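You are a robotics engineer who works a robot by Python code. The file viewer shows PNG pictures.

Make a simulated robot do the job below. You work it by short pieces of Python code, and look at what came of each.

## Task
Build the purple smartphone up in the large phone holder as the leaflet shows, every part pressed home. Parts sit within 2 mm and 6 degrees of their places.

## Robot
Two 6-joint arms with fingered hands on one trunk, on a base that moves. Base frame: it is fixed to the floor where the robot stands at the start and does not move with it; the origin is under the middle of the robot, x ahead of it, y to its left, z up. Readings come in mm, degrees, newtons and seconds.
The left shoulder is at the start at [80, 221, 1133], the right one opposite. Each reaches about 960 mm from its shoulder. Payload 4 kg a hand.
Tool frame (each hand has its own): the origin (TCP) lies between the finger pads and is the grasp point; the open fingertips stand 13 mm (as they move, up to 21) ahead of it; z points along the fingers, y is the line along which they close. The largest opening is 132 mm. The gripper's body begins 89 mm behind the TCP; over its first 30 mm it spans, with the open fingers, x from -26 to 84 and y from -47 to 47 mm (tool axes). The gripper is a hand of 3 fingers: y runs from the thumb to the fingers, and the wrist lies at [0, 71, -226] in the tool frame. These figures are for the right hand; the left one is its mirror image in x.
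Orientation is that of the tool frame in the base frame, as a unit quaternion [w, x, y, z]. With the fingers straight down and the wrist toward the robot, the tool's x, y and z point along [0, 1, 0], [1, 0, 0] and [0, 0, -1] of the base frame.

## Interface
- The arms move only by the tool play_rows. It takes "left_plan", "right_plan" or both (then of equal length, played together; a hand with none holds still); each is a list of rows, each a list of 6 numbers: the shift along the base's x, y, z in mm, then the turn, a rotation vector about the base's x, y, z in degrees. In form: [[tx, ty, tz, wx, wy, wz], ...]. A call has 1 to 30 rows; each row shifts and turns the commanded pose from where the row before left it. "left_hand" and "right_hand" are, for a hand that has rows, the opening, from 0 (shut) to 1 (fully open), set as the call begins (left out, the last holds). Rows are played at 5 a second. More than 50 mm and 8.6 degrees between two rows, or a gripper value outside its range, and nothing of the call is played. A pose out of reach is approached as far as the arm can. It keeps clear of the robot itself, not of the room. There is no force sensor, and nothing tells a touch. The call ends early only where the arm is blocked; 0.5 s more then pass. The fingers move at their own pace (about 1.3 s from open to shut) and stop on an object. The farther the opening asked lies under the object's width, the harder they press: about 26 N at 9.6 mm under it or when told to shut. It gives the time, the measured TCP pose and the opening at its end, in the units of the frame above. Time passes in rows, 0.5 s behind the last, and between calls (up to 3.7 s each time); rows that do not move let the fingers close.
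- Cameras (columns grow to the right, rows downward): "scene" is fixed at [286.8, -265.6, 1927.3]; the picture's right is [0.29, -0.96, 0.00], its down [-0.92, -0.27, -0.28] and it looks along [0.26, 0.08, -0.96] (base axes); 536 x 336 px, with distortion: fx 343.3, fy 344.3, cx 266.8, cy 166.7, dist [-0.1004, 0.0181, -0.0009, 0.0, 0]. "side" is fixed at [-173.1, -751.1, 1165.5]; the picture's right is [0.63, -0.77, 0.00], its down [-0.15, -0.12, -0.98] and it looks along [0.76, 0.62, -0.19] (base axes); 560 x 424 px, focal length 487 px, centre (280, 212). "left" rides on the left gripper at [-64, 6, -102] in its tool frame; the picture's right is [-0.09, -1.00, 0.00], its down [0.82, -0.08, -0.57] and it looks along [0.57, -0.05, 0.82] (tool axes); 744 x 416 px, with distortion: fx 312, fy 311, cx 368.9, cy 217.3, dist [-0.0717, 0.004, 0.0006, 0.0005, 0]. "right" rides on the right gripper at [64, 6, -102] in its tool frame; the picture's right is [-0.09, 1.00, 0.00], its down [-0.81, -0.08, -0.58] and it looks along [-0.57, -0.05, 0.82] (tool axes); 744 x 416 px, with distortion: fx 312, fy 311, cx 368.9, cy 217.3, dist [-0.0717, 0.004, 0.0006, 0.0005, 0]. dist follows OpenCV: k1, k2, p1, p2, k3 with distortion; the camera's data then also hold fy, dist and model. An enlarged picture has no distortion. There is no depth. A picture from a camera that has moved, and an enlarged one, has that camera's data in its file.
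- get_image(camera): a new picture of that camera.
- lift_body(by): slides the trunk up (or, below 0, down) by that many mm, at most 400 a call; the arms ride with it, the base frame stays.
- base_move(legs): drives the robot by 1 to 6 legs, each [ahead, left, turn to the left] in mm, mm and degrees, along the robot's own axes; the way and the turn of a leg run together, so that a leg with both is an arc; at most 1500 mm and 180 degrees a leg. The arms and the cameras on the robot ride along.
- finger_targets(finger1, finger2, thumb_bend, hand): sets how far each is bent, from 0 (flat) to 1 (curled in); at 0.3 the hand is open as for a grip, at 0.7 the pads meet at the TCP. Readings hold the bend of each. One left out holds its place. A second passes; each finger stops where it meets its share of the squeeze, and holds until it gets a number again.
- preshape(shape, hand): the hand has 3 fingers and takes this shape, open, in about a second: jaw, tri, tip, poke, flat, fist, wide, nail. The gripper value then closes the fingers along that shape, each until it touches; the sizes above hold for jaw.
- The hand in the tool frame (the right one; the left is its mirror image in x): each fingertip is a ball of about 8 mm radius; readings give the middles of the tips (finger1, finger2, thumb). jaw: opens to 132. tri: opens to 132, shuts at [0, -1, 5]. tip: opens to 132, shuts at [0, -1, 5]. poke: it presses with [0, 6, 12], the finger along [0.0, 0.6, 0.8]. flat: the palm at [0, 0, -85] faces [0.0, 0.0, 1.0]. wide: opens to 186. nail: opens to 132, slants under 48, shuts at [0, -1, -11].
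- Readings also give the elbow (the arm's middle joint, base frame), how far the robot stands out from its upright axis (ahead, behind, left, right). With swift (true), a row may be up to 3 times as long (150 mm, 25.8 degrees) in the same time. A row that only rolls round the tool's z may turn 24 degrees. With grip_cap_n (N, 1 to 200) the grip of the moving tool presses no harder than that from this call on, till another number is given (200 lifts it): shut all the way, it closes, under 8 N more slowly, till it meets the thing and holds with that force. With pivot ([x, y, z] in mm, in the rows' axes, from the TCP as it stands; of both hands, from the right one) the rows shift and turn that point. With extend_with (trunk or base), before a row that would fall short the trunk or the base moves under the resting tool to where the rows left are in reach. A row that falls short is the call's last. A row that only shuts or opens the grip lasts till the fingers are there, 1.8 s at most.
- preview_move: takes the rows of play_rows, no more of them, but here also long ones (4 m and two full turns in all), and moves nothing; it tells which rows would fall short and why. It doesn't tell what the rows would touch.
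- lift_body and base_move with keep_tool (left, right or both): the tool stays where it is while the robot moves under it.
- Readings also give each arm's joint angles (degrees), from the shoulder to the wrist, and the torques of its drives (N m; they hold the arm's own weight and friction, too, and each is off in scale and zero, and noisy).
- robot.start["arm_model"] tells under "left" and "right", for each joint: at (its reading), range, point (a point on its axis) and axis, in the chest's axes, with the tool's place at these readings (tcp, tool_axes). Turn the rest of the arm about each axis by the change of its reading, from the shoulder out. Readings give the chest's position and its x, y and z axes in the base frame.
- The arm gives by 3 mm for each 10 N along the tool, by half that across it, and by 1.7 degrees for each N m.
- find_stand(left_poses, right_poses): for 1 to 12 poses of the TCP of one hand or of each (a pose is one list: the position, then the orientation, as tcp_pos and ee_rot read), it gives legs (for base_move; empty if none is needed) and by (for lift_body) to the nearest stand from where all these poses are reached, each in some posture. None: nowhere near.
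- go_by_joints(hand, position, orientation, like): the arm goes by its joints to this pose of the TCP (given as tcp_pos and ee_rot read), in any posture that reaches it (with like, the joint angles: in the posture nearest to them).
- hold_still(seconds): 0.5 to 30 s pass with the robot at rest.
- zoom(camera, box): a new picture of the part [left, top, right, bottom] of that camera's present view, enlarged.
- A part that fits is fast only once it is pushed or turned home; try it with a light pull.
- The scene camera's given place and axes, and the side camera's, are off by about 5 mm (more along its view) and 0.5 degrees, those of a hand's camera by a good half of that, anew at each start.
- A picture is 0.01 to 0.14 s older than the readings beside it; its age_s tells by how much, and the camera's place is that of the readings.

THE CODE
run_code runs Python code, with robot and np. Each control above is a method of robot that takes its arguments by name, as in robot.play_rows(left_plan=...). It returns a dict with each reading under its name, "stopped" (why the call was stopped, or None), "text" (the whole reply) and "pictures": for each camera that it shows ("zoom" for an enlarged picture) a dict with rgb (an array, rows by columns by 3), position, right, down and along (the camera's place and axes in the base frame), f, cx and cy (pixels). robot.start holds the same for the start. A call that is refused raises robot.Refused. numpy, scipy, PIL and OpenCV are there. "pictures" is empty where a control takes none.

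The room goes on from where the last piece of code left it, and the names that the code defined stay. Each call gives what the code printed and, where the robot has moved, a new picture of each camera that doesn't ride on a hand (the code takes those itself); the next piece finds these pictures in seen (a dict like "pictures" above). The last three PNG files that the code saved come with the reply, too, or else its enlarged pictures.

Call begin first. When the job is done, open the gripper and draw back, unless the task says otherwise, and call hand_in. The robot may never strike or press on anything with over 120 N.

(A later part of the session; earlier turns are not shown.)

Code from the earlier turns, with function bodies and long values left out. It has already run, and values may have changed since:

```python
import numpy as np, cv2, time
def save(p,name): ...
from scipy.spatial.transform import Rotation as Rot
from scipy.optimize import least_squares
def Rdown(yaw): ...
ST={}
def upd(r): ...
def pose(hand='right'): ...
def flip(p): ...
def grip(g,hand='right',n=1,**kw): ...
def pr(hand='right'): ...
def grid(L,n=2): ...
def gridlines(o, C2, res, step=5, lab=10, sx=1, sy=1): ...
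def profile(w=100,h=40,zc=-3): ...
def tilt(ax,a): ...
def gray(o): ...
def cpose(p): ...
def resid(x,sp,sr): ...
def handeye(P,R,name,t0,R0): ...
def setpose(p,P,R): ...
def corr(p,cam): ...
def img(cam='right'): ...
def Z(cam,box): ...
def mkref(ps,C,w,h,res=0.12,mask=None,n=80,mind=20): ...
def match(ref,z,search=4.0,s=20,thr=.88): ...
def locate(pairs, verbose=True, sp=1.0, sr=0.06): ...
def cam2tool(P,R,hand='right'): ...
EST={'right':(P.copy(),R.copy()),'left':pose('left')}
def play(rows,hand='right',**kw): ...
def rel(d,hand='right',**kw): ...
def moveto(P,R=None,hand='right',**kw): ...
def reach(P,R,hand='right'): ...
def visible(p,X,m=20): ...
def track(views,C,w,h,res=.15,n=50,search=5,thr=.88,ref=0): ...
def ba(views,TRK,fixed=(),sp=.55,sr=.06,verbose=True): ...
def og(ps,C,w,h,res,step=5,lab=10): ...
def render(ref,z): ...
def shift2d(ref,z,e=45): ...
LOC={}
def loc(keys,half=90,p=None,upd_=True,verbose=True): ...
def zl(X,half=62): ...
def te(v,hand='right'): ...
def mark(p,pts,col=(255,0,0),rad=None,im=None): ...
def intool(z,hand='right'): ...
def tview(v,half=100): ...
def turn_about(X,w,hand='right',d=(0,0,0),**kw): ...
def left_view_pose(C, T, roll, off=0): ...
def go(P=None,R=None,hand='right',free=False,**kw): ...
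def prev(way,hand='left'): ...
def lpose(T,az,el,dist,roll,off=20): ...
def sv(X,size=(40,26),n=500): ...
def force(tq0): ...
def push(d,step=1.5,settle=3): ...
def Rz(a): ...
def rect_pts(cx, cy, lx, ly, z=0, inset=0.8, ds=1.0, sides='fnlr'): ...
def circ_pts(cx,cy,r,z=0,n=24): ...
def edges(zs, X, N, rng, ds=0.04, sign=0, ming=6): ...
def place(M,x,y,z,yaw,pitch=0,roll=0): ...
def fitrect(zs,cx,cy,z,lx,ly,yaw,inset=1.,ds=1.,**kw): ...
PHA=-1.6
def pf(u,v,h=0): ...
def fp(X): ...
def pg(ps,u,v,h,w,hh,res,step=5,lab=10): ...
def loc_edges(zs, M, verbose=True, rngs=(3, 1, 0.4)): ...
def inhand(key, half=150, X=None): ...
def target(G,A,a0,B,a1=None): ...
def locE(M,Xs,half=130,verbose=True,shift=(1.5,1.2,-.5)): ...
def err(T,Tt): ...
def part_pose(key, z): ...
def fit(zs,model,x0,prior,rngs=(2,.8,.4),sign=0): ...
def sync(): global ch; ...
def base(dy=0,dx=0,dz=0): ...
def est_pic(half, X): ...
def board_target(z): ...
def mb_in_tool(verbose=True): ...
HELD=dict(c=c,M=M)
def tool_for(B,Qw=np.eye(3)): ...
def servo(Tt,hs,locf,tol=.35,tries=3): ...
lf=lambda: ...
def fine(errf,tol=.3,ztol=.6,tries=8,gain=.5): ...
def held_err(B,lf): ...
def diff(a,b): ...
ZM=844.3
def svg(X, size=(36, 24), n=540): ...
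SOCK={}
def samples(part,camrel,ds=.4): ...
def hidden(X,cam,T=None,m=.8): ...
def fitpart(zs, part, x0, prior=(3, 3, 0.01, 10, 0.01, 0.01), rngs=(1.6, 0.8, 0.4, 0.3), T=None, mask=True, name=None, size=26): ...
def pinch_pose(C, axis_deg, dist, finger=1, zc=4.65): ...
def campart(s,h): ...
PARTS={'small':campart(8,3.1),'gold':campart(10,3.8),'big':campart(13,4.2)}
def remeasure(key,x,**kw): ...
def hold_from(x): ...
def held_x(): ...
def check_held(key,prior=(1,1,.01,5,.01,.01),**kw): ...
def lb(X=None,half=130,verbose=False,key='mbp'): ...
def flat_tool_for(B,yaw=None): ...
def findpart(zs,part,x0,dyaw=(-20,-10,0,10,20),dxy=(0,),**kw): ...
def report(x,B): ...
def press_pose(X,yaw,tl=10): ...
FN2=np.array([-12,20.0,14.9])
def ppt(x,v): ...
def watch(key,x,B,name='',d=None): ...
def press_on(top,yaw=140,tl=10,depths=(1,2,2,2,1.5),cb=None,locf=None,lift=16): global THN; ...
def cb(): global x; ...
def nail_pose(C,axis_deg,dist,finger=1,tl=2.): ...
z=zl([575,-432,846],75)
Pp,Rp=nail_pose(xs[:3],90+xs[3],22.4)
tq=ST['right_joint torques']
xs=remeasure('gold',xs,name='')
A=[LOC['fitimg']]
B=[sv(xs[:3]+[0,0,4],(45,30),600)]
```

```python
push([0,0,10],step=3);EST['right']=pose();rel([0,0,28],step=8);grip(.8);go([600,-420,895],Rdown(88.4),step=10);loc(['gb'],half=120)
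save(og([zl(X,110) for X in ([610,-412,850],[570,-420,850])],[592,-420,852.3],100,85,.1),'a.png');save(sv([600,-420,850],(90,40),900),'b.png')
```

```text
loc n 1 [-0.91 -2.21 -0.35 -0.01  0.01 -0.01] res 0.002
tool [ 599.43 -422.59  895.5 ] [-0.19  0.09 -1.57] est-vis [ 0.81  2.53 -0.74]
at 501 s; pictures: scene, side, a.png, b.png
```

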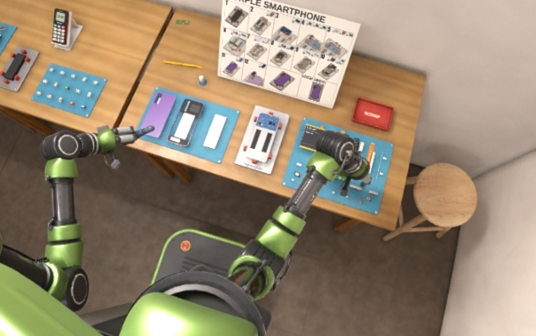

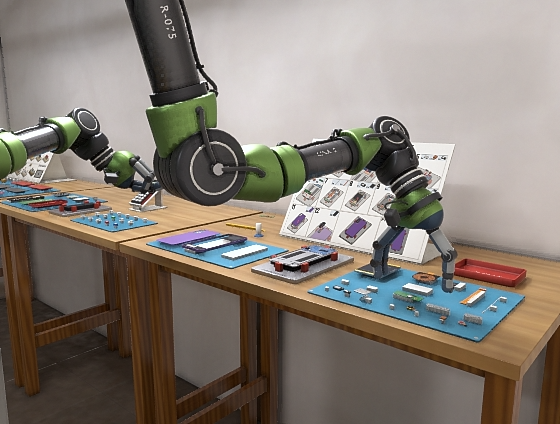

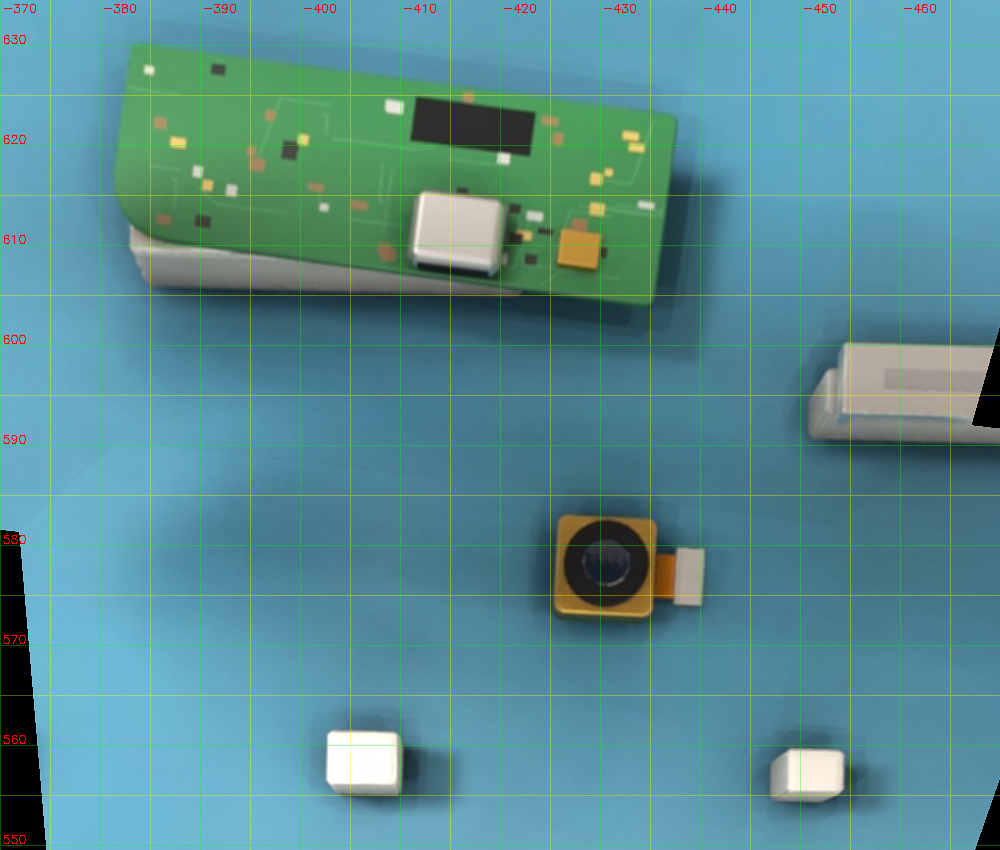

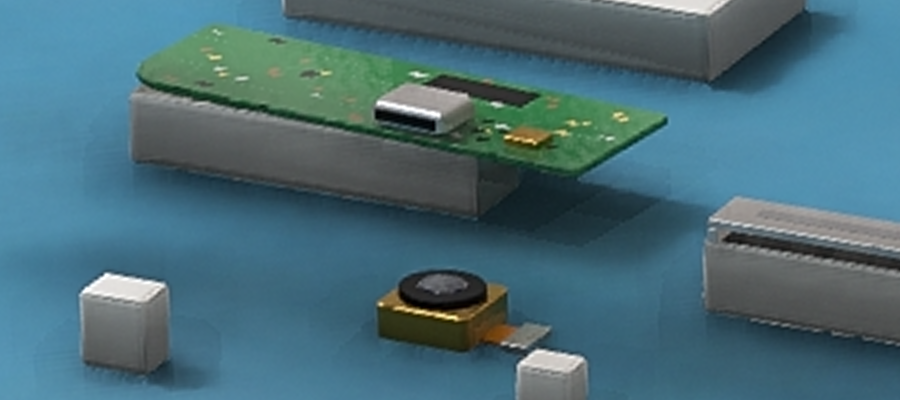

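```python
OBS={'p_gold':(558.3,-399.2,6,7.5,0,852.3),'p_small':(557.3,-449.3,4.6,6,0,852.3),'gb':(617,-407.3,20,55,-8,853.6),'usb':(611,-413.5,8,9,-8,856.6),'brL':(596.5,-471,7.5,40,-1.6,855),'brS':(594.5,-529,7.5,28,-1.6,855),
'front':(555.5,-495,13,8,0,855.6),'p_big':(560.5,-358.5,8,9.5,0,852.3),'big':(563,-348,13,14,0,855),'p_shield':(617,-334.5,11,20,0,852.3),'p_spk':(618.5,-275,7,15,0,852.3),'p_mot':(562.5,-268.5,5.5,7,0,852.3),'ear':(561.5,-313,7.5,14.5,0,855),'p_mb':(670,-402,31,51,-1.6,852.3),
'shield':(601.5,-322.5,20,27,-10,845.6),'spk':(586,-278,14,21,-12,847.4),'mot':(573,-519,12,16,0,847.4)}
def pob(u,v,lu,lv,h): X=pf(u,v,h);return (X[0],X[1],lu,lv,PHA,X[2])
OBS.update(board=pob(55.2,0,49,69.6,1),chips=pob(53,-14.5,11,22,2),wallL=pob(0,35.7,145,1.1,2),wallR=pob(0,-35.7,145,1.1,2),wallT=pob(80.6,0,1.1,54,2),wallB=pob(-80,0,1.1,54,2),floor=pob(0,0,164,74,0),
 cl1=pob(55,42,14,9.5,3),cl2=pob(55,-42,14,9.5,3),cl3=pob(-54,42,14,9.5,3),cl4=pob(-54,-42,14,9.5,3),cl5=pob(87,0,9.5,14,3),cl6=pob(-87,0,9.5,14,3),small=pob(41.05,23.1,8,8,5.5))
def hand_spheres(shape,gap):
    y=(gap+16.8)/2;S=[]
    if shape=='nail':
        k=np.clip((gap-16)/24,0,1);F=[(y,-10.8),(y+22.5-1.5*k,-16.5-3.5*k),(y+38,-48)];T=[(-y,-11.5),(-y-19+2*k,-25-2*k),(-y-40,-45)];NF=[(y-4.5,-3),(y-1,-3.1-.5*k),(y+2.5,-3.2-k)];NT=[(-y+3,-2),(-y,-3.3),(-y-3,-4.8)]
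    else:
        k=np.clip((gap-20)/50,0,1);F=[(y,5),(y+17-5*k,-10-4*k),(y+27-5*k,-42)];T=[(-y,4.2),(-y-11+7*k,-14-3*k),(-y-28+10*k,-40)];NF=[(y-1+3*k,14),(y+2+2*k,12.5),(y+5+k,11)];NT=[(-y-1-2*k,13.4),(-y-3-2*k,11.3),(-y-5-k,9)]
    for xs_,ch_,nl,r,nm in ((12,F,NF,8,'f1'),(-12,F,NF,8,'f2'),(0,T,NT,8.7,'th')):
        for a,b in zip(ch_[:-1],ch_[1:]):
            for t in np.linspace(0,1,7): S.append((xs_,a[0]+(b[0]-a[0])*t,a[1]+(b[1]-a[1])*t,r,nm))
        for i,(yy,zz) in enumerate(nl):
            for dx in ((-2,2),(-4.5,0,4.5),(-2,2))[i]: S.append((xs_+dx,yy,zz,.95,nm+'n'))
    return np.array([s[:4] for s in S]),[s[4] for s in S]
def clear(P,R,shape,gap,skip=(),n=3):
    S,nm=hand_spheres(shape,gap);C=P+S[:,:3]@R.T;out=[]
    for k,(cx,cy,lx,ly,a,top) in OBS.items():
        if k in skip: continue
        d=(C-[cx,cy,0])@Rz(a);q=np.c_[np.abs(d[:,0])-lx/2,np.abs(d[:,1])-ly/2,d[:,2]-top]
        dist=np.linalg.norm(np.maximum(q,0),axis=1)+np.minimum(q.max(1),0)-S[:,3];i=dist.argmin();out.append((round(float(dist[i]),1),k,nm[i]))
    return sorted(out)[:n]
def lowest(P,R,shape,gap,skip=()):
    for h in np.arange(0,25,.25):
        c=clear(P+[0,0,h],R,shape,gap,skip,1)[0]
        if c[0]>=0: return float(h),c
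Cg=np.array([579,-428.2,ZM])
for ax,fg in ((88,1),(88,-1),(178,1),(178,-1)):
    P,R=nail_pose(Cg,ax,22.4,fg);Pq,Rq=nail_pose(pf(*SOCK['gold'],1),ax,22.4,fg)
    print(ax,fg,'mat',clear(P,R,'nail',13),round(reach(P,R)[0]),'phone',lowest(Pq,Rq,'nail',2),lowest(Pq,Rq,'nail',10),round(reach(Pq,Rq)[0]))
```

```text
88 1 mat [(-9.1, 'usb', 'f2'), (-7.7, 'gb', 'f2'), (5.8, 'p_small', 'th')] 15 phone (1.75, (0.1, 'cl1', 'f1n')) (2.0, (0.2, 'cl1', 'f1n')) 6
88 -1 mat [(-0.6, 'p_gold', 'f2'), (1.4, 'brL', 'th'), (13.2, 'p_small', 'th')] 36 phone (4.25, (0.1, 'small', 'f1n')) (2.0, (0.2, 'cl1', 'f2n')) 34
178 1 mat [(-3.1, 'p_gold', 'f2'), (-1.4, 'gb', 'th'), (7.3, 'brL', 'th')] 3 phone (4.25, (0.1, 'small', 'f1n')) (4.25, (-0.0, 'small', 'f1n')) 49
178 -1 mat [(-1.1, 'gb', 'th'), (-1.1, 'usb', 'th'), (0.1, 'p_small', 'f1')] -172 phone (4.25, (0.1, 'small', 'f2n')) (4.25, (-0.0, 'small', 'f2n')) -76
at 501 s; pictures: none, as the robot has not moved
```

```python
EST['right']=pose();xs=np.array([579,-428.2,ZM,-2,0,0]);xs=remeasure('gold',xs,rngs=(2.5,1,.5,.3))
def gp(x): return nail_pose(x[:3]+[.7,0,0],87+x[3],22.4,-1)
Pp,Rp=gp(xs);print(clear(Pp,Rp,'nail',13));grip(.1)
go(Pp+[0,0,22],Rp,step=6);xs=remeasure('gold',xs);Pp,Rp=gp(xs);go(Pp+[0,0,9],Rp,step=4);xs=remeasure('gold',xs);Pp,Rp=gp(xs);go(Pp+[0,0,3],Rp,step=3)
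def touch(n=6,step=1.,thr=2.4):
    tq=np.array(ST['right_joint torques']);log=[]
    for k in range(n):
        push([0,0,-step]);f=force(tq);log.append((float(EST['right'][0][2].round(1)),ST['right_tcp_pos'][2],round(float(f),1)))
        if f>thr: break
    print(log)
touch()
xs=remeasure('gold',xs,name='');print('off',gp(xs)[0]-EST['right'][0]);A=[LOC['fitimg']];B=[sv(xs[:3]+[0,0,4],(45,30),600)];pr()
save(np.vstack([A[0],B[0]]),'a.png')
```

```text
fit [ 580.23 -428.35  844.3    -2.26   -0.      0.  ] (79, 103, 0.045)
[(0.3, 'p_gold', 'f1'), (0.8, 'brL', 'th'), (14.2, 'p_small', 'th')]
fit [ 580.63 -427.45  844.3    -0.66    0.      0.  ] (57, 94, 0.077)
fit [ 579.23 -427.27  844.3    -0.29    0.      0.  ] (53, 103, 0.094)
[(844.8, 845.2, -2.1), (843.8, 843.6, -0.5), (842.8, 843.3, -1.5), (841.8, 843.3, 0.8), (840.8, 841.2, 0.9), (839.8, 841.5, 2.7)]
fit [ 578.87 -428.55  844.3    -3.15    0.     -0.  ] (33, 71, 0.014)
off [-0.5  -1.01  3.  ]
[575.2, -431.6, 841.5] 12.8 nail [0.72, 0.72, 0.52] [[11.5, 13.8, -11.0], [-12.2, 13.7, -10.4], [-0.6, -14.6, -11.5]]
at 514 s; pictures: scene, side, a.png
```

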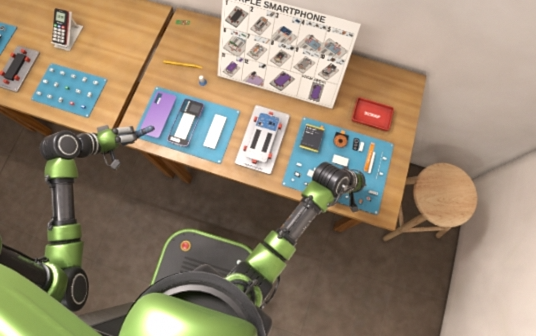

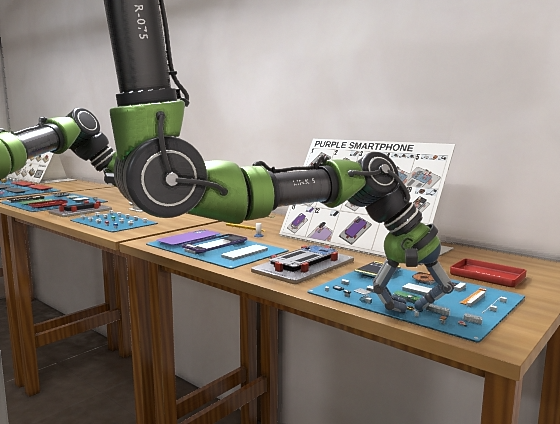

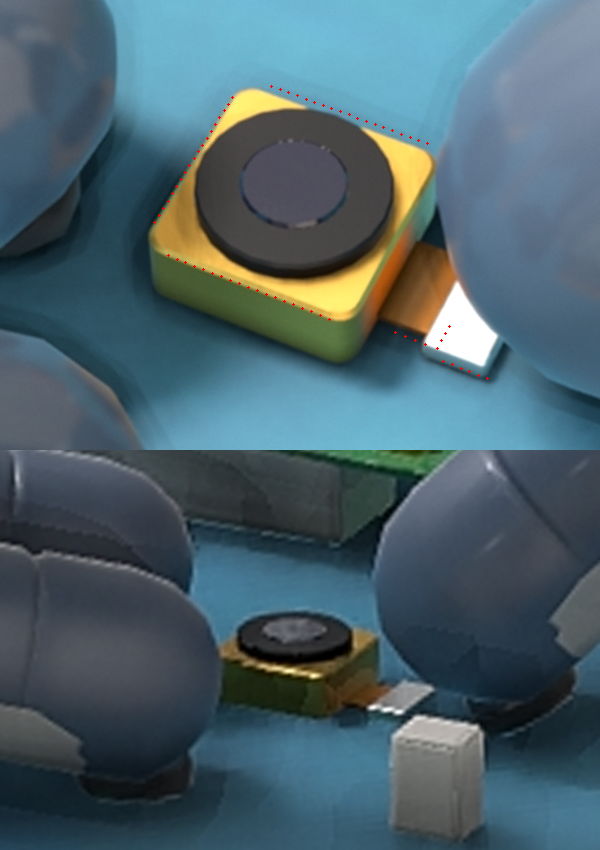

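```python
push([0,0,1]);EST['right']=(np.r_[EST['right'][0][:2],841.9],EST['right'][1]);xs=remeasure('gold',xs);print('off',gp(xs)[0]-EST['right'][0])
grip(0.0,grip_cap_n=5,n=1);grip(0.,n=3);pr();xg=remeasure('gold',xs,name='');A=[LOC['fitimg']];B=[sv(xs[:3]+[0,0,5],(45,30),600)];hold_from(xg)
rel([0,0,8],step=4);pr();check_held('gold',name='');A.append(LOC['fitimg']);B.append(sv(xs[:3]+[0,0,9],(45,30),600))
save(np.vstack([grid(A),grid(B)]),'a.png')
```

```text
fit [ 580.17 -427.94  844.3    -3.45    0.     -0.  ] (44, 73, 0.024)
off [ 0.78 -0.37  0.9 ]
[575.2, -431.5, 841.7] 3.0 nail [0.75, 0.73, 0.56] [[11.8, 6.2, -11.8], [-11.0, 11.6, -9.9], [-0.2, -11.1, -12.6]]
fit [ 578.7  -426.48  844.3    -1.05    0.     -0.  ] (30, 46, 0.029)
in tool [-5.31  1.26 -2.45]
[575.1, -429.5, 848.7] 2.6 nail [0.75, 0.73, 0.57] [[11.8, 6.2, -11.8], [-12.3, 12.0, -10.0], [-0.2, -11.1, -12.6]]
fit [ 578.29 -425.95  852.3     0.07    0.11    0.13] (16, 28, 0.059)
in tool [-5.21  1.92 -2.47]
at 518 s; pictures: scene, side, a.png
```

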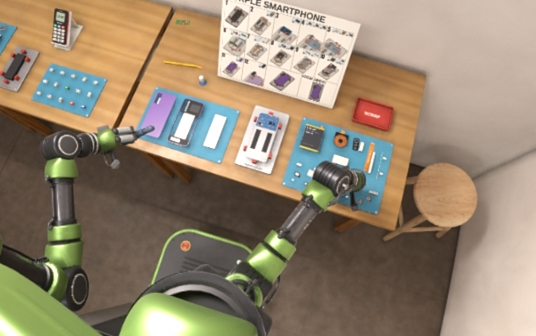

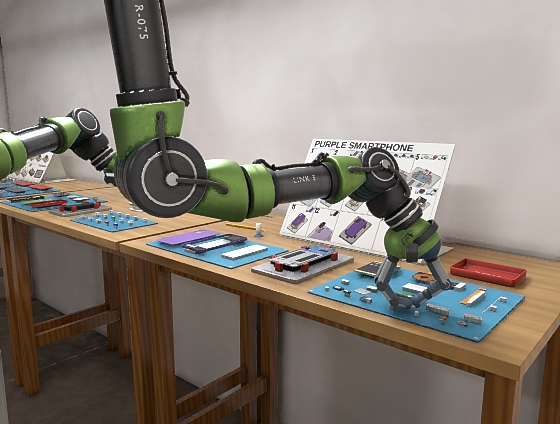

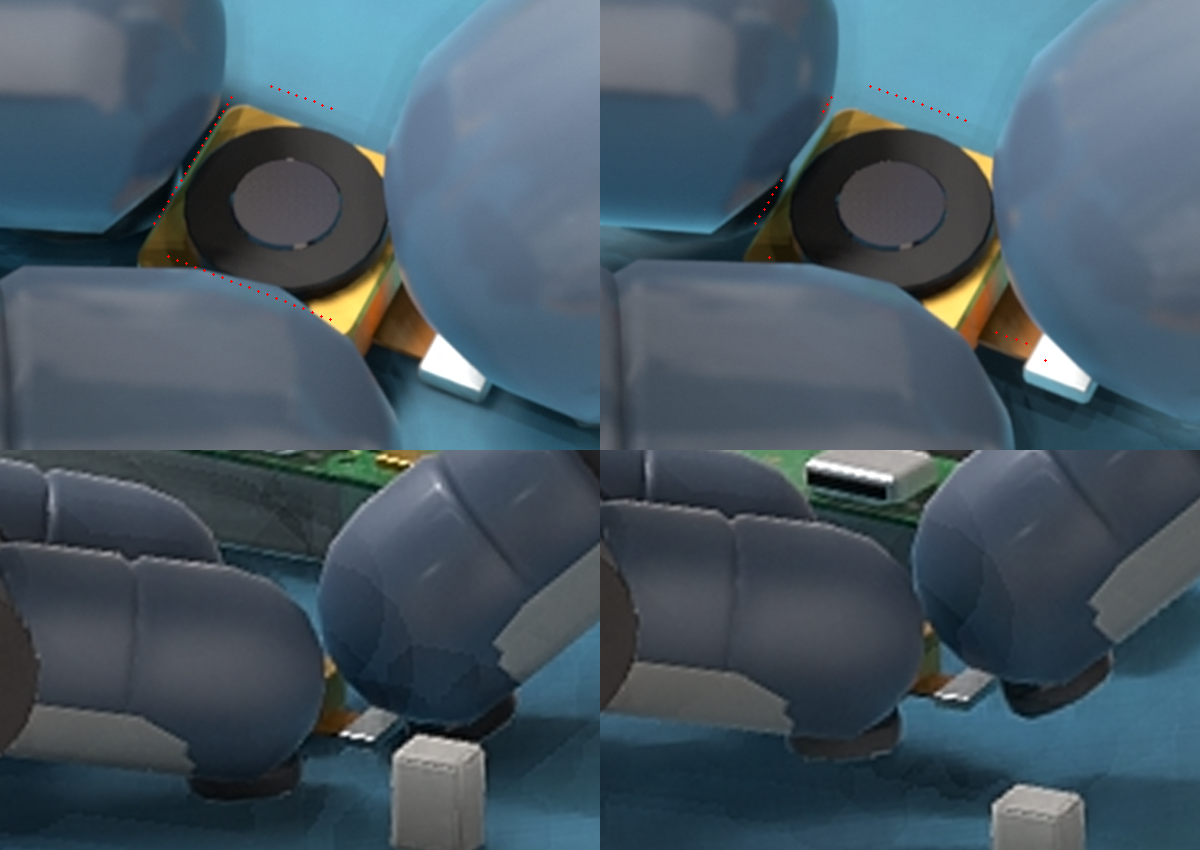

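```python
Bs=pf(*SOCK['gold'],1)
HELD['c']=np.array([-4.2,1.7,-2.2])
rel([0,0,32],step=8);Pt,Rt_=flat_tool_for(Bs);go(Pt+[0,0,16],Rt_,step=15);pr();lb(verbose=True)
PARTS['goldh']=dict(h=3.8,boxes=[(0,0,10.1,10.1,3.8,3.8,1.3,'f'),(0,-9.15,6,3.0,.6,.6,.5,'n')],circles=[(0,0,2.3,4.8),(0,0,4.42,4.7)])
x=check_held('goldh',name='a.png',mask=False,rngs=(1,.5,.3));save(flip(img()),'b.png')
```

```text
[723.1, -117.1, 881.0] 1.9 nail [0.75, 0.73, 0.57] [[11.8, 6.2, -11.8], [-12.2, 11.1, -9.2], [-0.2, -11.1, -10.9]]
loc n 40 [-0.15 -0.01  0.46  0.02 -0.06  0.09] res 0.016
fit [ 726.3  -113.91  883.69   -2.77    0.1    -0.42] (35, 78, 0.093)
in tool [-4.05  1.54 -2.19]
at 525 s; pictures: scene, side, a.png, b.png
```

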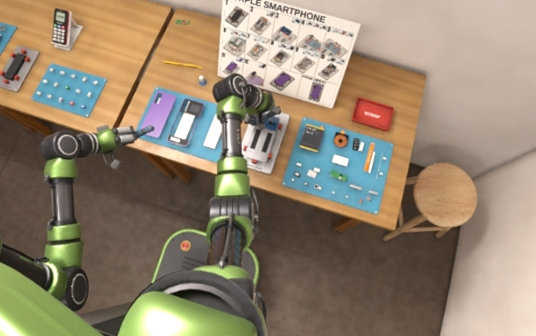

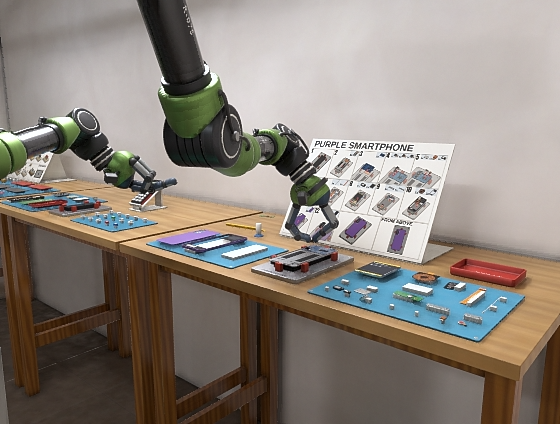

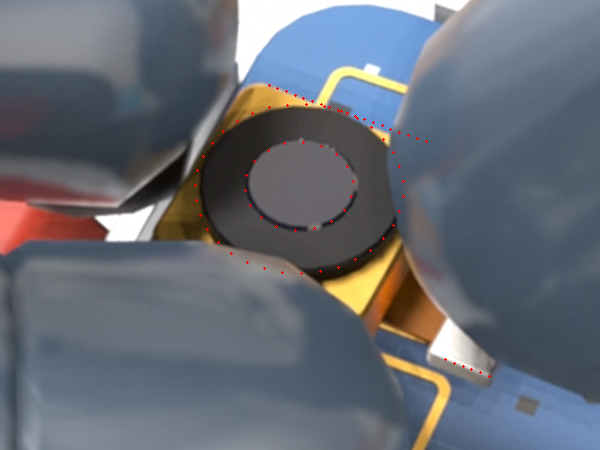

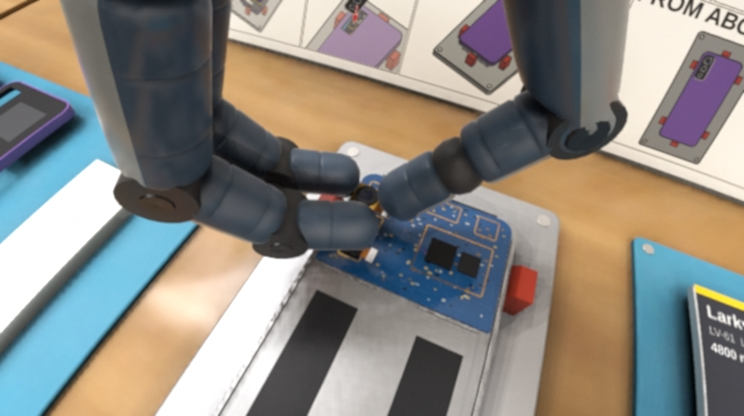

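```python
z=est_pic(62,te(HELD['c']));fitpart(z,PARTS['goldh'],held_x(),prior=(1,1,.01,5,8,8),mask=False,rngs=(.6,.4,.3))
Pt,Rt_=flat_tool_for(Bs,PHA-4);tq=ST['right_joint torques'];go(Pt+[0,0,8],Rt_,step=3);lb();go(Pt+[0,0,4.8],Rt_,step=2);print(force(tq))
ok=fine(lambda:held_err(Bs+[0,0,4.7],lb),tol=.42,ztol=.7,gain=.6);print(force(tq))
B=[sv(Bs+[0,0,5],(60,36),600)]
if ok:
    grip(.08,n=4);pr();B.append(sv(Bs+[0,0,5],(60,36),600))
    rel([0,0,25],step=6);grip(.35);lb();x=findpart(zl(Bs,62),PARTS['gold'],np.r_[Bs,PHA],name='b.png');report(x,Bs)
save(grid(B,len(B)),'a.png')
```

```text
fit [ 726.13 -113.93  883.69   -2.91    4.45   -0.16] (54, 78, 0.042)
-0.277086615740194
  e [ 0.02 -0.11  0.38]; ok
-0.277086615740194
[722.2, -116.3, 870.0] 10.4 nail [0.72, 0.72, 0.54] [[11.8, 12.7, -10.6], [-12.2, 14.4, -11.5], [-0.2, -14.9, -10.7]]
fit [ 727.36 -113.04  867.2    -6.82   -0.     -0.  ] (59, 103, 0.058)
off u,v [0.75 0.89] yaw -5.2
at 532 s; pictures: scene, side, b.png, a.png
```

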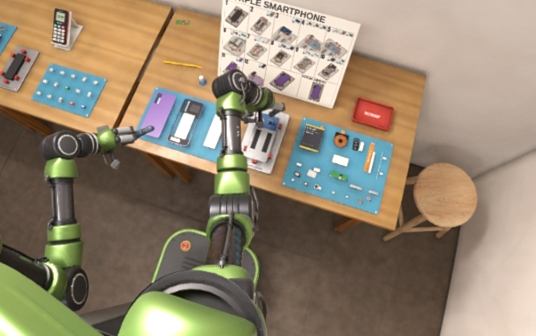

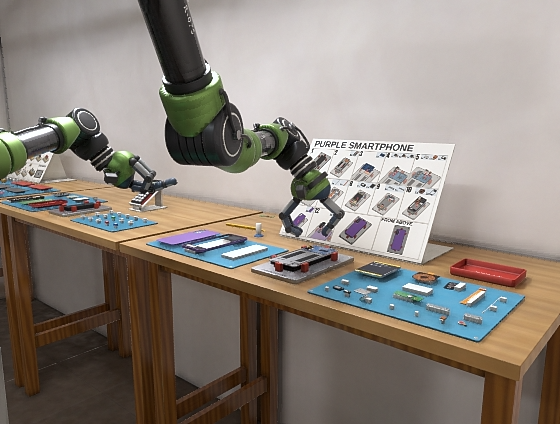

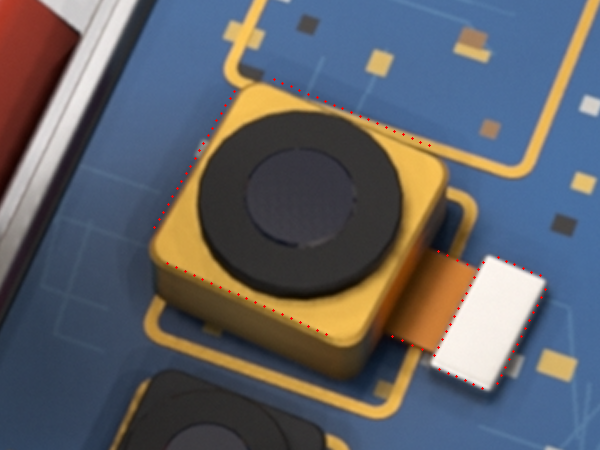

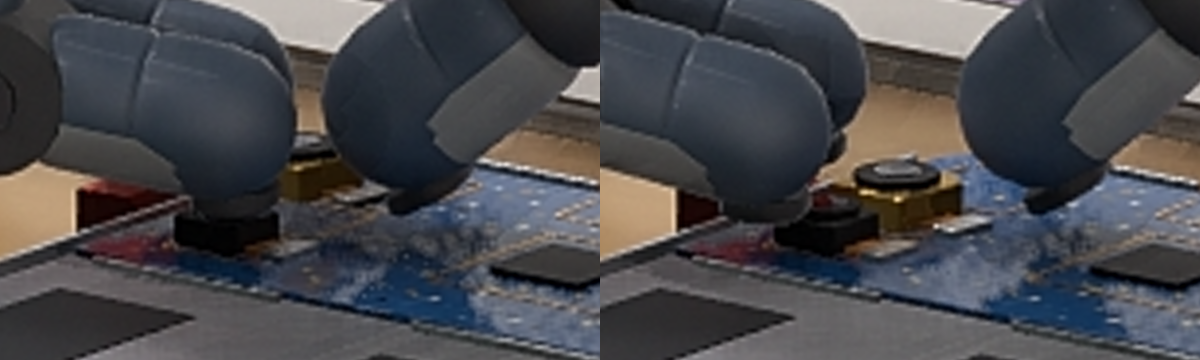

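```python
zA=zl(Bs,62)
THN15=np.array([0,-19.2,14.3])
def pusher(X,yaw,tl=8):
    R=Rdown(yaw)@Rot.from_euler('x',-tl,degrees=True).as_matrix();return np.array(X)-R@THN15,R
Xs=ppt(x,[5+7.5,3.3,1.3]);Pp,Rp=pusher(Xs,170);print(clear(Pp,Rp,'jaw',20))
rel([0,0,12]);upd(robot.preshape(shape='jaw',hand='right'));grip(.15)
go(Pp+[0,0,22],Rp,step=8);lb();zB=zl(Bs,62)
def gm(y): return dict(h=y[4],boxes=[(0,0,y[3],y[3],y[4],y[4],1.5,'fnlr'),(0,-y[5],6,3.0,y[6],y[6],.5,'fnrl')])
def multifit(zs,gm,y0,prior,z0,rngs=(.7,.4,.3)):
    y0=np.array(y0,float);y=y0.copy()
    for rng in rngs:
        D=[]
        for z in zs:
            M=place(samples(gm(y),np.zeros(3),.5),y[0],y[1],z0,y[2]);off,_=edges([z],M[:,:3],M[:,3:],rng);ok=np.isfinite(off);E=M[ok,:3]+M[ok,3:]*off[ok,None]
            n=np.cross(E-z['position'],np.cross(M[ok,3:],[0,0,1.]));n/=np.linalg.norm(n,axis=1)[:,None];D.append((ok,E,n))
        N=len(M)
        def f(v):
            M=samples(gm(v),np.zeros(3),.5)
            if len(M)!=N: M=M[np.linspace(0,len(M)-1,N).round().astype(int)]
            M=place(M,v[0],v[1],z0,v[2]);return np.r_[np.concatenate([((M[ok,:3]-E)*n).sum(1) for ok,E,n in D])/.08,(v-y0)/prior]
        y=least_squares(f,y,loss='cauchy').x
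    return y
y=multifit([zA,zB],gm,[x[0],x[1],x[3],9.8,3.6,9.1,.6],np.array([1,1,5,.5,.5,.5,.3]),Bs[2]);print(y)
PARTS['gold']=gm(y);PARTS['gold']['boxes'][0]=PARTS['gold']['boxes'][0][:7]+('fnl',)
x=fitpart(zB,PARTS['gold'],[y[0],y[1],Bs[2],y[2]],rngs=(.4,.3),name='a.png');report(x,Bs)
```

```text
[(1.2, 'board', 'thn'), (2.2, 'floor', 'thn'), (4.8, 'wallL', 'thn')]
[ 727.16 -113.1    -7.06    9.71    3.76    9.08    0.99]
fit [ 727.15 -113.12  867.2    -7.39    0.      0.  ] (64, 89, 0.035)
off u,v [0.54 0.8 ] yaw -5.8
at 540 s; pictures: scene, side, a.png
```

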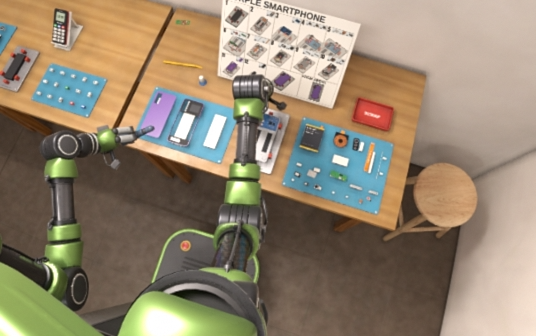

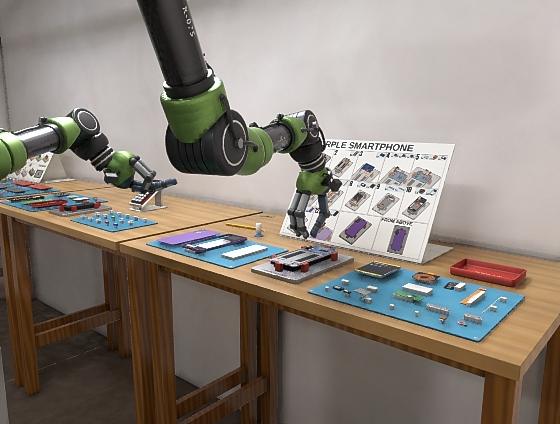

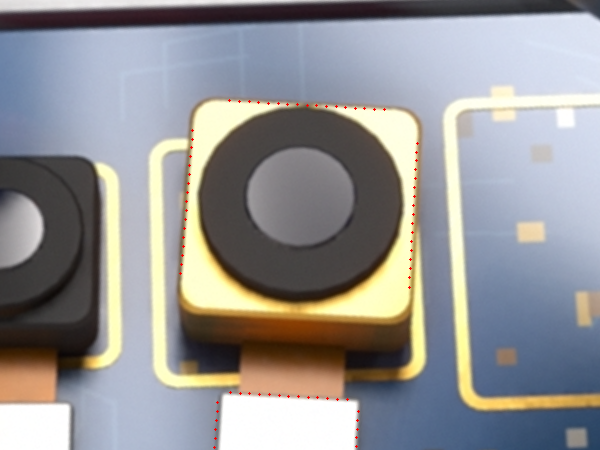

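```python
import io,contextlib
def quiet(f,*a,**k):
    with contextlib.redirect_stdout(io.StringIO()): return f(*a,**k)
def off(x,B): return np.r_[(fp(x[:3])-fp(B))[:2],x[3]-PHA]
def nudge(key,x,B,tip,d,done,steps=10,step=.6,locf=None,zt=None):
    # advance the hand along d in small steps until done(offset)
    A=[];locf=locf or lb;d=np.array(d,float);line=te(tip).copy()
    for k in range(steps):
        locf();x=quiet(fitpart,zl(x[:3],62),PARTS[key],x,name='',rngs=(1.2,.6,.3));o=off(x,B);A.append(cv2.resize(LOC['fitimg'],(400,300)))
        n=te(tip);print('part',o,'tip-part',Rz(-x[3])@(n-x[:3]))
        if done(o) or k==steps-1: break
        e=line-n;e-=d*(e@d)
        if zt is not None: e[2]=zt-n[2]
        push(d*step+np.clip(e,-.5,.5)*.5)
    push(-2.5*d);LOC['strip']=np.hstack(A[-4:]);return x
Pp,Rp=pusher(ppt(x,[5+6.3,3.3,1.3]),170);go(Pp+[1,0,7],Rp,step=5);lb();go(Pp,Rp,step=2);lb()
x=nudge('gold',x,Bs,THN15,Rz(PHA)@[-1,0,0],lambda o:o[2]>-2.2 or o[0]<-.6,zt=Bs[2]+1.3);save(LOC['strip'],'a.png')
```

```text
part [ 0.64  0.8  -5.49] tip-part [11.86  3.83  1.2 ]
part [ 0.8   0.76 -6.44] tip-part [10.62  3.55  1.31]
part [ 0.81  0.77 -6.37] tip-part [10.66  3.56  1.31]
part [ 1.    0.77 -7.93] tip-part [9.64 3.49 0.97]
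part [ 0.98  0.81 -7.98] tip-part [9.1  4.2  1.24]
part [ 0.91  0.77 -7.9 ] tip-part [8.26 3.64 1.62]
part [ 0.44  1.39 -7.59] tip-part [8.45 3.87 1.01]
part [-0.65  1.25 -7.82] tip-part [8.54 3.75 1.27]
at 550 s; pictures: scene, side, a.png
```

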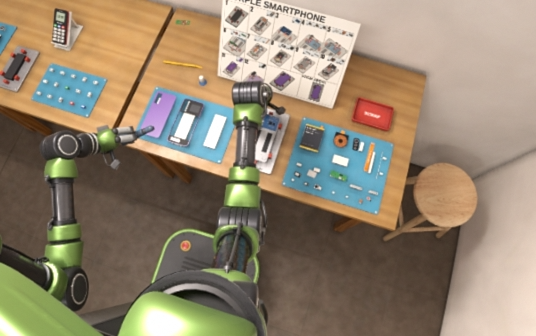

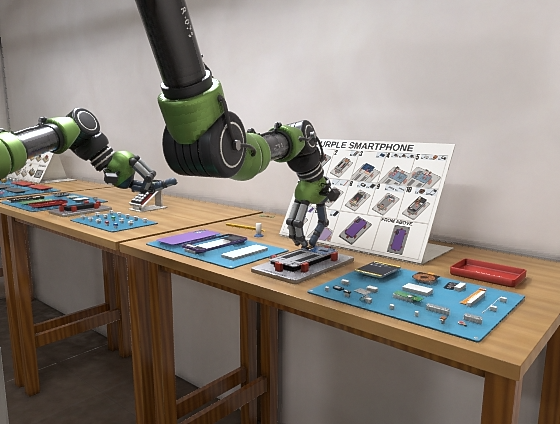

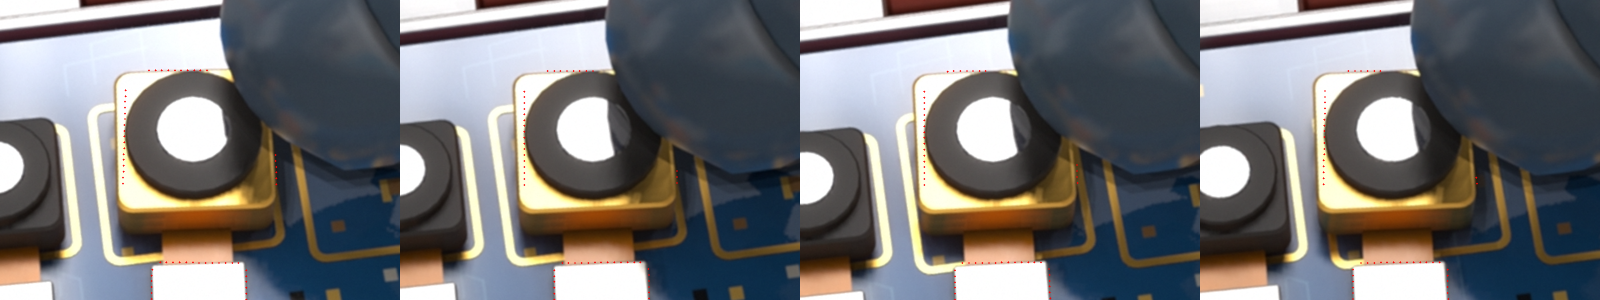

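```python
_fit=fit
SIGN=[0]
def fit(zs,model,x0,prior,rngs=(2,.8,.4),sign=0): return _fit(zs,model,x0,prior,rngs,sign or SIGN[0])
_fitpart=fitpart
def fitpart(zs,part,x0,**kw):
    SIGN[0]=part.get('sign',0)
    try: return _fitpart(zs,part,x0,**kw)
    finally: SIGN[0]=0
PARTS['gold']['sign']=-1
rel([0,0,18],step=6);grip(.2);lb();x=findpart(zl(Bs,62),PARTS['gold'],np.r_[x[:3],PHA-5],dyaw=(-4,0,4),name='');report(x,Bs);A=[LOC['fitimg']]
OBS['gold']=(x[0],x[1],9.5,9.5,x[3],Bs[2]+4.6);OBS['small_c']=pob(41.05,15.1,6,3,2)
Xc=ppt(x,[-3,-9.9,0]);R=Rdown(168)@Rot.from_euler('y',2,degrees=True).as_matrix();Pn=Xc+[-1.5,0,.35]-R@FN2;print(fp(Xc),clear(Pn,R,'jaw',26,n=6))
save(A[0],'a.png')
```

```text
fit [ 725.5  -112.6   867.2    -6.85    0.      0.  ] (77, 89, 0.022)
off u,v [-1.12  1.28] yaw -5.3
[48.14 14.78  1.  ] [(-1.8, 'small', 'f2n'), (-0.8, 'cl5', 'thn'), (-0.5, 'gold', 'f2'), (0.2, 'board', 'f2n'), (0.7, 'small_c', 'f2n'), (1.2, 'floor', 'f2n')]
at 552 s; pictures: scene, side, a.png
```

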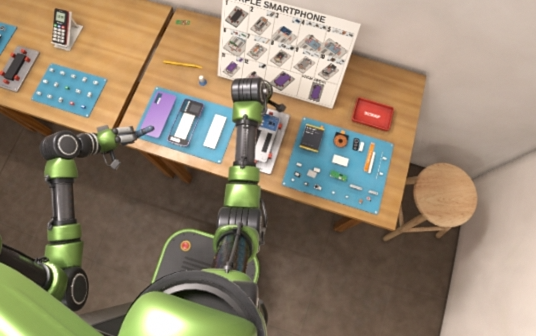

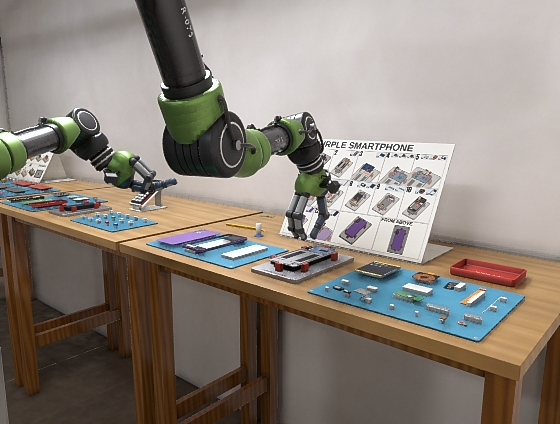

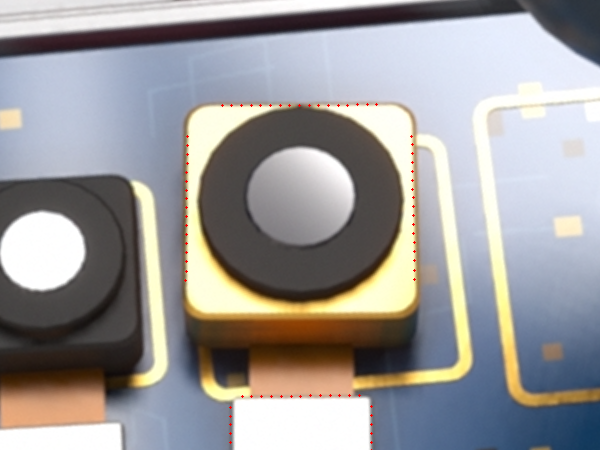

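```python
NL1=np.array([12,14.2,-2.7]);NL2=np.array([-12,14.2,-2.7])
R=Rdown(85)@Rot.from_euler('x',1,degrees=True).as_matrix();Xn=ppt(x,[-3.5,5+2,1.7]);Pn=Xn-R@NL1;print(fp(Xn),clear(Pn,R,'nail',26,n=6),reach(Pn,R)[0])
rel([0,0,8]);upd(robot.preshape(shape='nail',hand='right'));grip(.2)
go(Pn+[0,0,25],R,step=8);lb();go(Pn+[0,0,7],R,step=5);lb();tq=ST['right_joint torques'];go(Pn,R,step=2);lb();print(te(NL1)-Xn,force(tq))
x=nudge('gold',x,Bs,NL1,Rz(PHA)@[0,-1,0],lambda o:o[2]>-2 or o[1]<-.4,zt=Bs[2]+1.7);save(LOC['strip'],'a.png')
```

```text
[49.19 31.65  2.7 ] [(-0.7, 'cl1', 'f1n'), (0.2, 'wallL', 'f1n'), (0.6, 'board', 'thn'), (1.0, 'chips', 'thn'), (1.6, 'floor', 'thn'), (2.8, 'gold', 'f1')] 17.162770434392996
[-0.07  0.78  0.44] -1.2537301138445005
part [-1.33  1.41 -3.57] tip-part [-3.22  7.74  2.13]
part [-1.35  1.39 -3.51] tip-part [-3.23  7.58  2.02]
part [-1.36  1.41 -3.57] tip-part [-2.83  6.86  1.48]
part [-1.36  1.41 -3.5 ] tip-part [-3.23  5.65  1.58]
part [-1.35  1.32 -3.68] tip-part [-2.79  4.92  1.77]
part [-1.34  1.33 -3.65] tip-part [-2.79  5.2   1.93]
part [-1.34  1.31 -3.59] tip-part [-3.18  4.31  1.49]
part [-1.29  1.07 -3.57] tip-part [-2.9   3.53  1.54]
part [-1.3   1.05 -3.46] tip-part [-2.76  3.74  1.68]
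part [-1.43  0.25 -2.52] tip-part [-3.16  3.37  1.77]
at 572 s; pictures: scene, side, a.png
```

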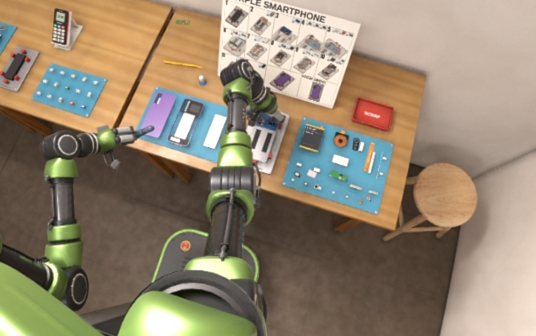

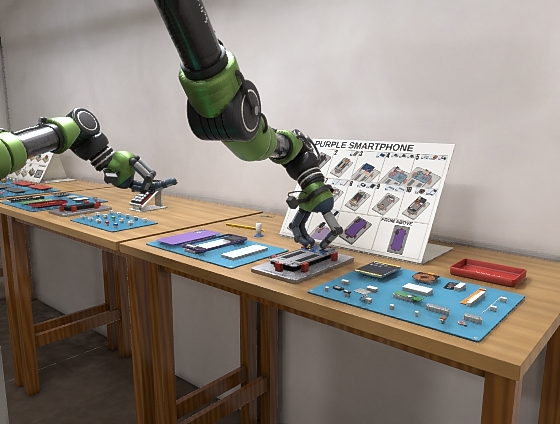

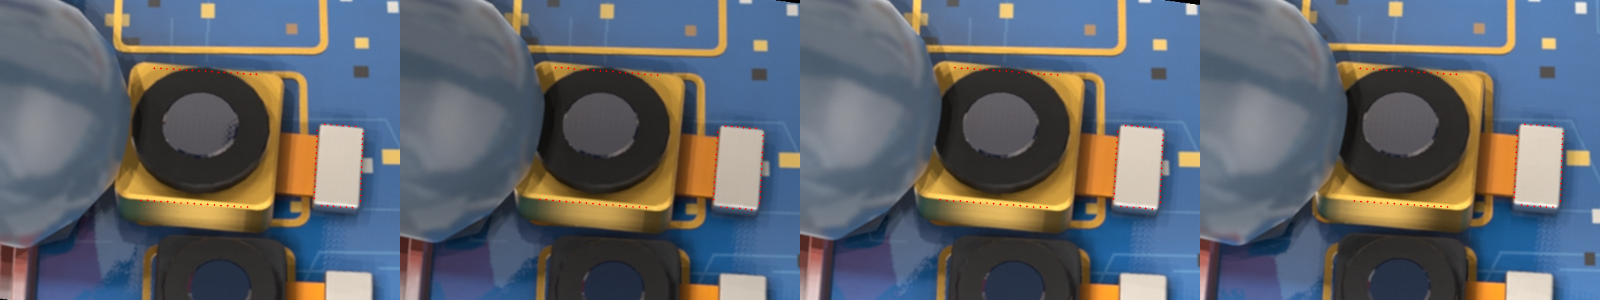

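```python
rel([0,0,22],step=6);grip(.4);lb()
def edge_angles(z,x,edges_,sign=0,rng=.7):
    # edges_: (centre xyz in part frame, normal xy, length); returns the yaw that each edge implies
    out=[]
    for c,n,L in edges_:
        n=np.r_[n,0.];t=np.array([-n[1],n[0],0]);s=np.linspace(-L/2,L/2,25);M=place(np.c_[np.array(c)+s[:,None]*t,np.tile(n,(25,1))],*x[:4])
        o,_=edges([z],M[:,:3],M[:,3:],rng,sign=sign);ok=np.isfinite(o)
        if ok.sum()<10: out.append(np.nan);continue
        for it in range(3):
            k=np.polyfit(s[ok],o[ok],1);ok&=np.abs(np.nan_to_num(o,nan=9)-np.polyval(k,s))<(.15,.08,.05)[it]
            if ok.sum()<6: break
        out.append(x[3]-PHA-np.degrees(np.arctan(k[0])) if ok.sum()>=12 else np.nan)
    return np.array(out)
def cam_edges(s,h,o): return [([s/2,0,h],[1,0],s-3),([-s/2,0,h],[-1,0],s-3),([0,s/2,h],[0,1],s-3),([0,-o-1.5,1],[0,-1],5),([0,-o+1.5,1],[0,1],5)]
z=zl(pf(47,21,3),62);x=fitpart(z,PARTS['gold'],x,name='a.png',rngs=(1,.5,.3));report(x,Bs)
print('gold',edge_angles(z,x,cam_edges(9.7,3.76,9.08),-1));print('small',edge_angles(z,np.r_[pf(*SOCK['small'],1),PHA-1],cam_edges(8,3.1,8.0)))
save(pg(z,47,21,2,26,28,.035,1,5),'b.png')
```

```text
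fit [ 725.22 -113.56  867.2    -4.3     0.     -0.  ] (53, 89, 0.059)
off u,v [-1.38  0.31] yaw -2.7
gold [ 0.1  -4.18 -4.41 -4.26 -4.38]
small [  nan   nan  0.3  -1.84 -1.81]
at 574 s; pictures: scene, side, a.png, b.png
```

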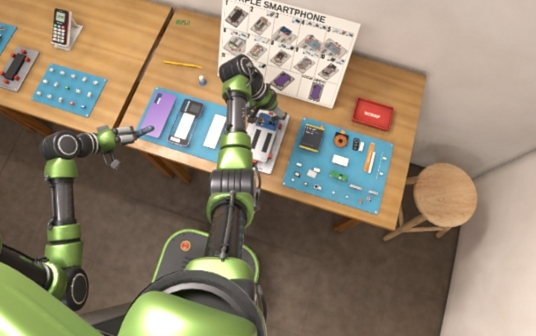

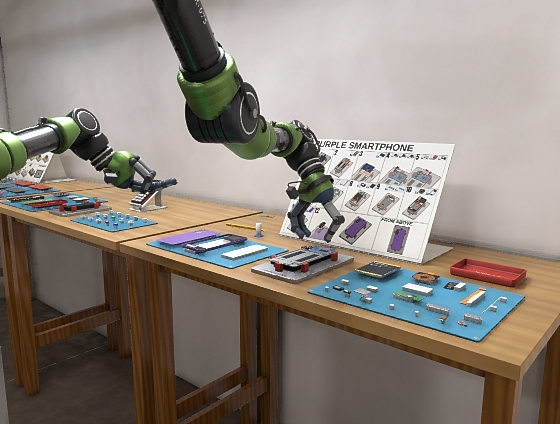

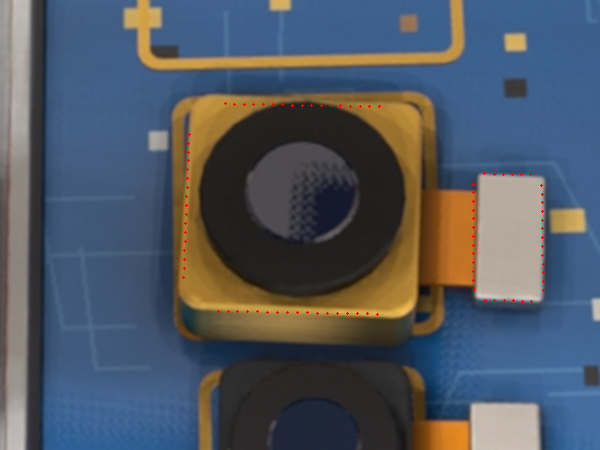

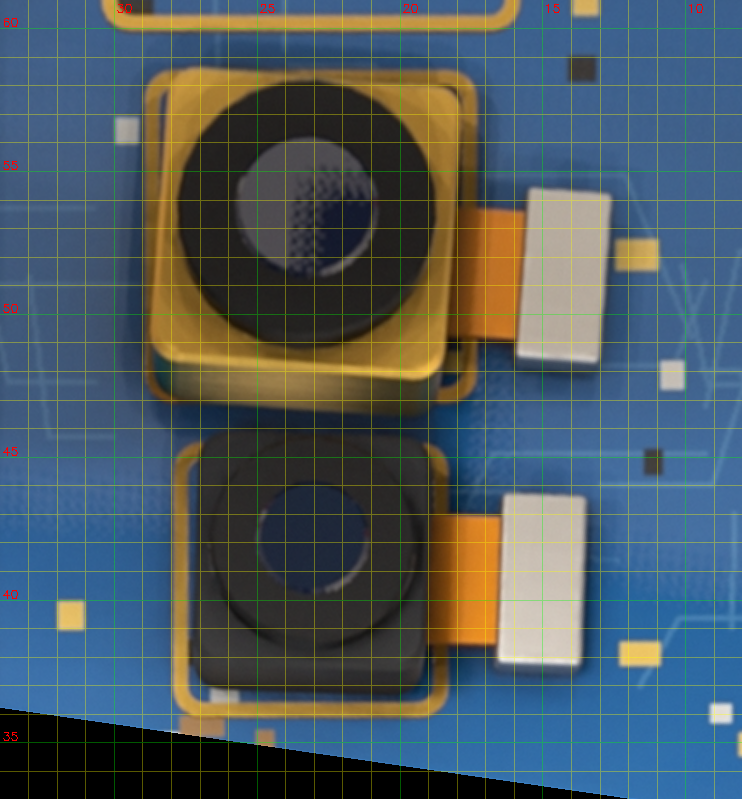

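```python
import inspect
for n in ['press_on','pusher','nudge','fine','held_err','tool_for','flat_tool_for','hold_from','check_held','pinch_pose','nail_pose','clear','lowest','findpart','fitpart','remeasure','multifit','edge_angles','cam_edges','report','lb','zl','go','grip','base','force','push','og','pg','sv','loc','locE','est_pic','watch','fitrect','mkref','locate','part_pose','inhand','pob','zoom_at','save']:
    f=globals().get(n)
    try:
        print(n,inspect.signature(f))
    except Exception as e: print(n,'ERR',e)
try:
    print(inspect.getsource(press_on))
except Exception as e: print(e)
print(x,Bs)
pr()
```

```text
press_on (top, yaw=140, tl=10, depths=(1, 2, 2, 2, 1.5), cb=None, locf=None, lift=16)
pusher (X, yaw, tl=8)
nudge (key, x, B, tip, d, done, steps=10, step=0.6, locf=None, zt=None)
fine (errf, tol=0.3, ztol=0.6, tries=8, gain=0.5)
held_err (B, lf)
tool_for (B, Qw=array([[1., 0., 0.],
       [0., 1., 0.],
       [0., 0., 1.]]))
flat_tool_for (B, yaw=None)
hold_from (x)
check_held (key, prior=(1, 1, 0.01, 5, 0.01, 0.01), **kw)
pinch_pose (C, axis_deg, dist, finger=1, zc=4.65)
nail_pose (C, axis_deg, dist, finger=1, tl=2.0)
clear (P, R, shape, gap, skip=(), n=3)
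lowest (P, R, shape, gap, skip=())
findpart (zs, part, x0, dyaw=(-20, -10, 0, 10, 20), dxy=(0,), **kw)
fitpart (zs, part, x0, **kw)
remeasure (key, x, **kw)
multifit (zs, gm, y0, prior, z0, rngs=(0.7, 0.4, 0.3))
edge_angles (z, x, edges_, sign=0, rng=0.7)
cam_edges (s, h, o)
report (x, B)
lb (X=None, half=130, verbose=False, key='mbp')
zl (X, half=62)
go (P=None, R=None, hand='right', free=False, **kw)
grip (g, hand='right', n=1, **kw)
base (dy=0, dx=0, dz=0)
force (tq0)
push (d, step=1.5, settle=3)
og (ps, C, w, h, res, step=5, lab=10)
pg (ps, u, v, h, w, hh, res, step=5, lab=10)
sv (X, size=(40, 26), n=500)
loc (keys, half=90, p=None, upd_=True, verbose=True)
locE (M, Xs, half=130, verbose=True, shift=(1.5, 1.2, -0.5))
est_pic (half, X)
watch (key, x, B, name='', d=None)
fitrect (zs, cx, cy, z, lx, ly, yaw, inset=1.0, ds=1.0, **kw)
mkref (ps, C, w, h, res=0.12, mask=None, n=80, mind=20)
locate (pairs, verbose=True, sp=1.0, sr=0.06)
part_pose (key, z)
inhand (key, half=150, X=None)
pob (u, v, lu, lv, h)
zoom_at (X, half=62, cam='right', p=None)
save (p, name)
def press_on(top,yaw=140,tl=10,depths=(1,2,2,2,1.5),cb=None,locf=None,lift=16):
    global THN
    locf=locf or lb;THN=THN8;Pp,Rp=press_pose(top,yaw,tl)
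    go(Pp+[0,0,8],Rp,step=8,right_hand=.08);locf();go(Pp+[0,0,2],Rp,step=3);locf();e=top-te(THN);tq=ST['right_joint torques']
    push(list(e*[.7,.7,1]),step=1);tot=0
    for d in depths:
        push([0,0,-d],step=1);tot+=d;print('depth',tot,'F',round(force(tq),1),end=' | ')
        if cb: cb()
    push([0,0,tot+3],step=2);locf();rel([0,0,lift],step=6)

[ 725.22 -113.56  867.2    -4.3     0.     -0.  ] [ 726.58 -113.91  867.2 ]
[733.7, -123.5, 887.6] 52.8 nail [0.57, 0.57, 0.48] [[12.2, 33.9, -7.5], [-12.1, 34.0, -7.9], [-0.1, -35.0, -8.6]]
at 574 s; pictures: none, as the robot has not moved
```

```python
lb(); save(pg(LOC['z'],56,10,2,70,60,.07),'a.png'); save(img(),'b.png')
```

```text
at 574 s; pictures: a.png, b.png
```

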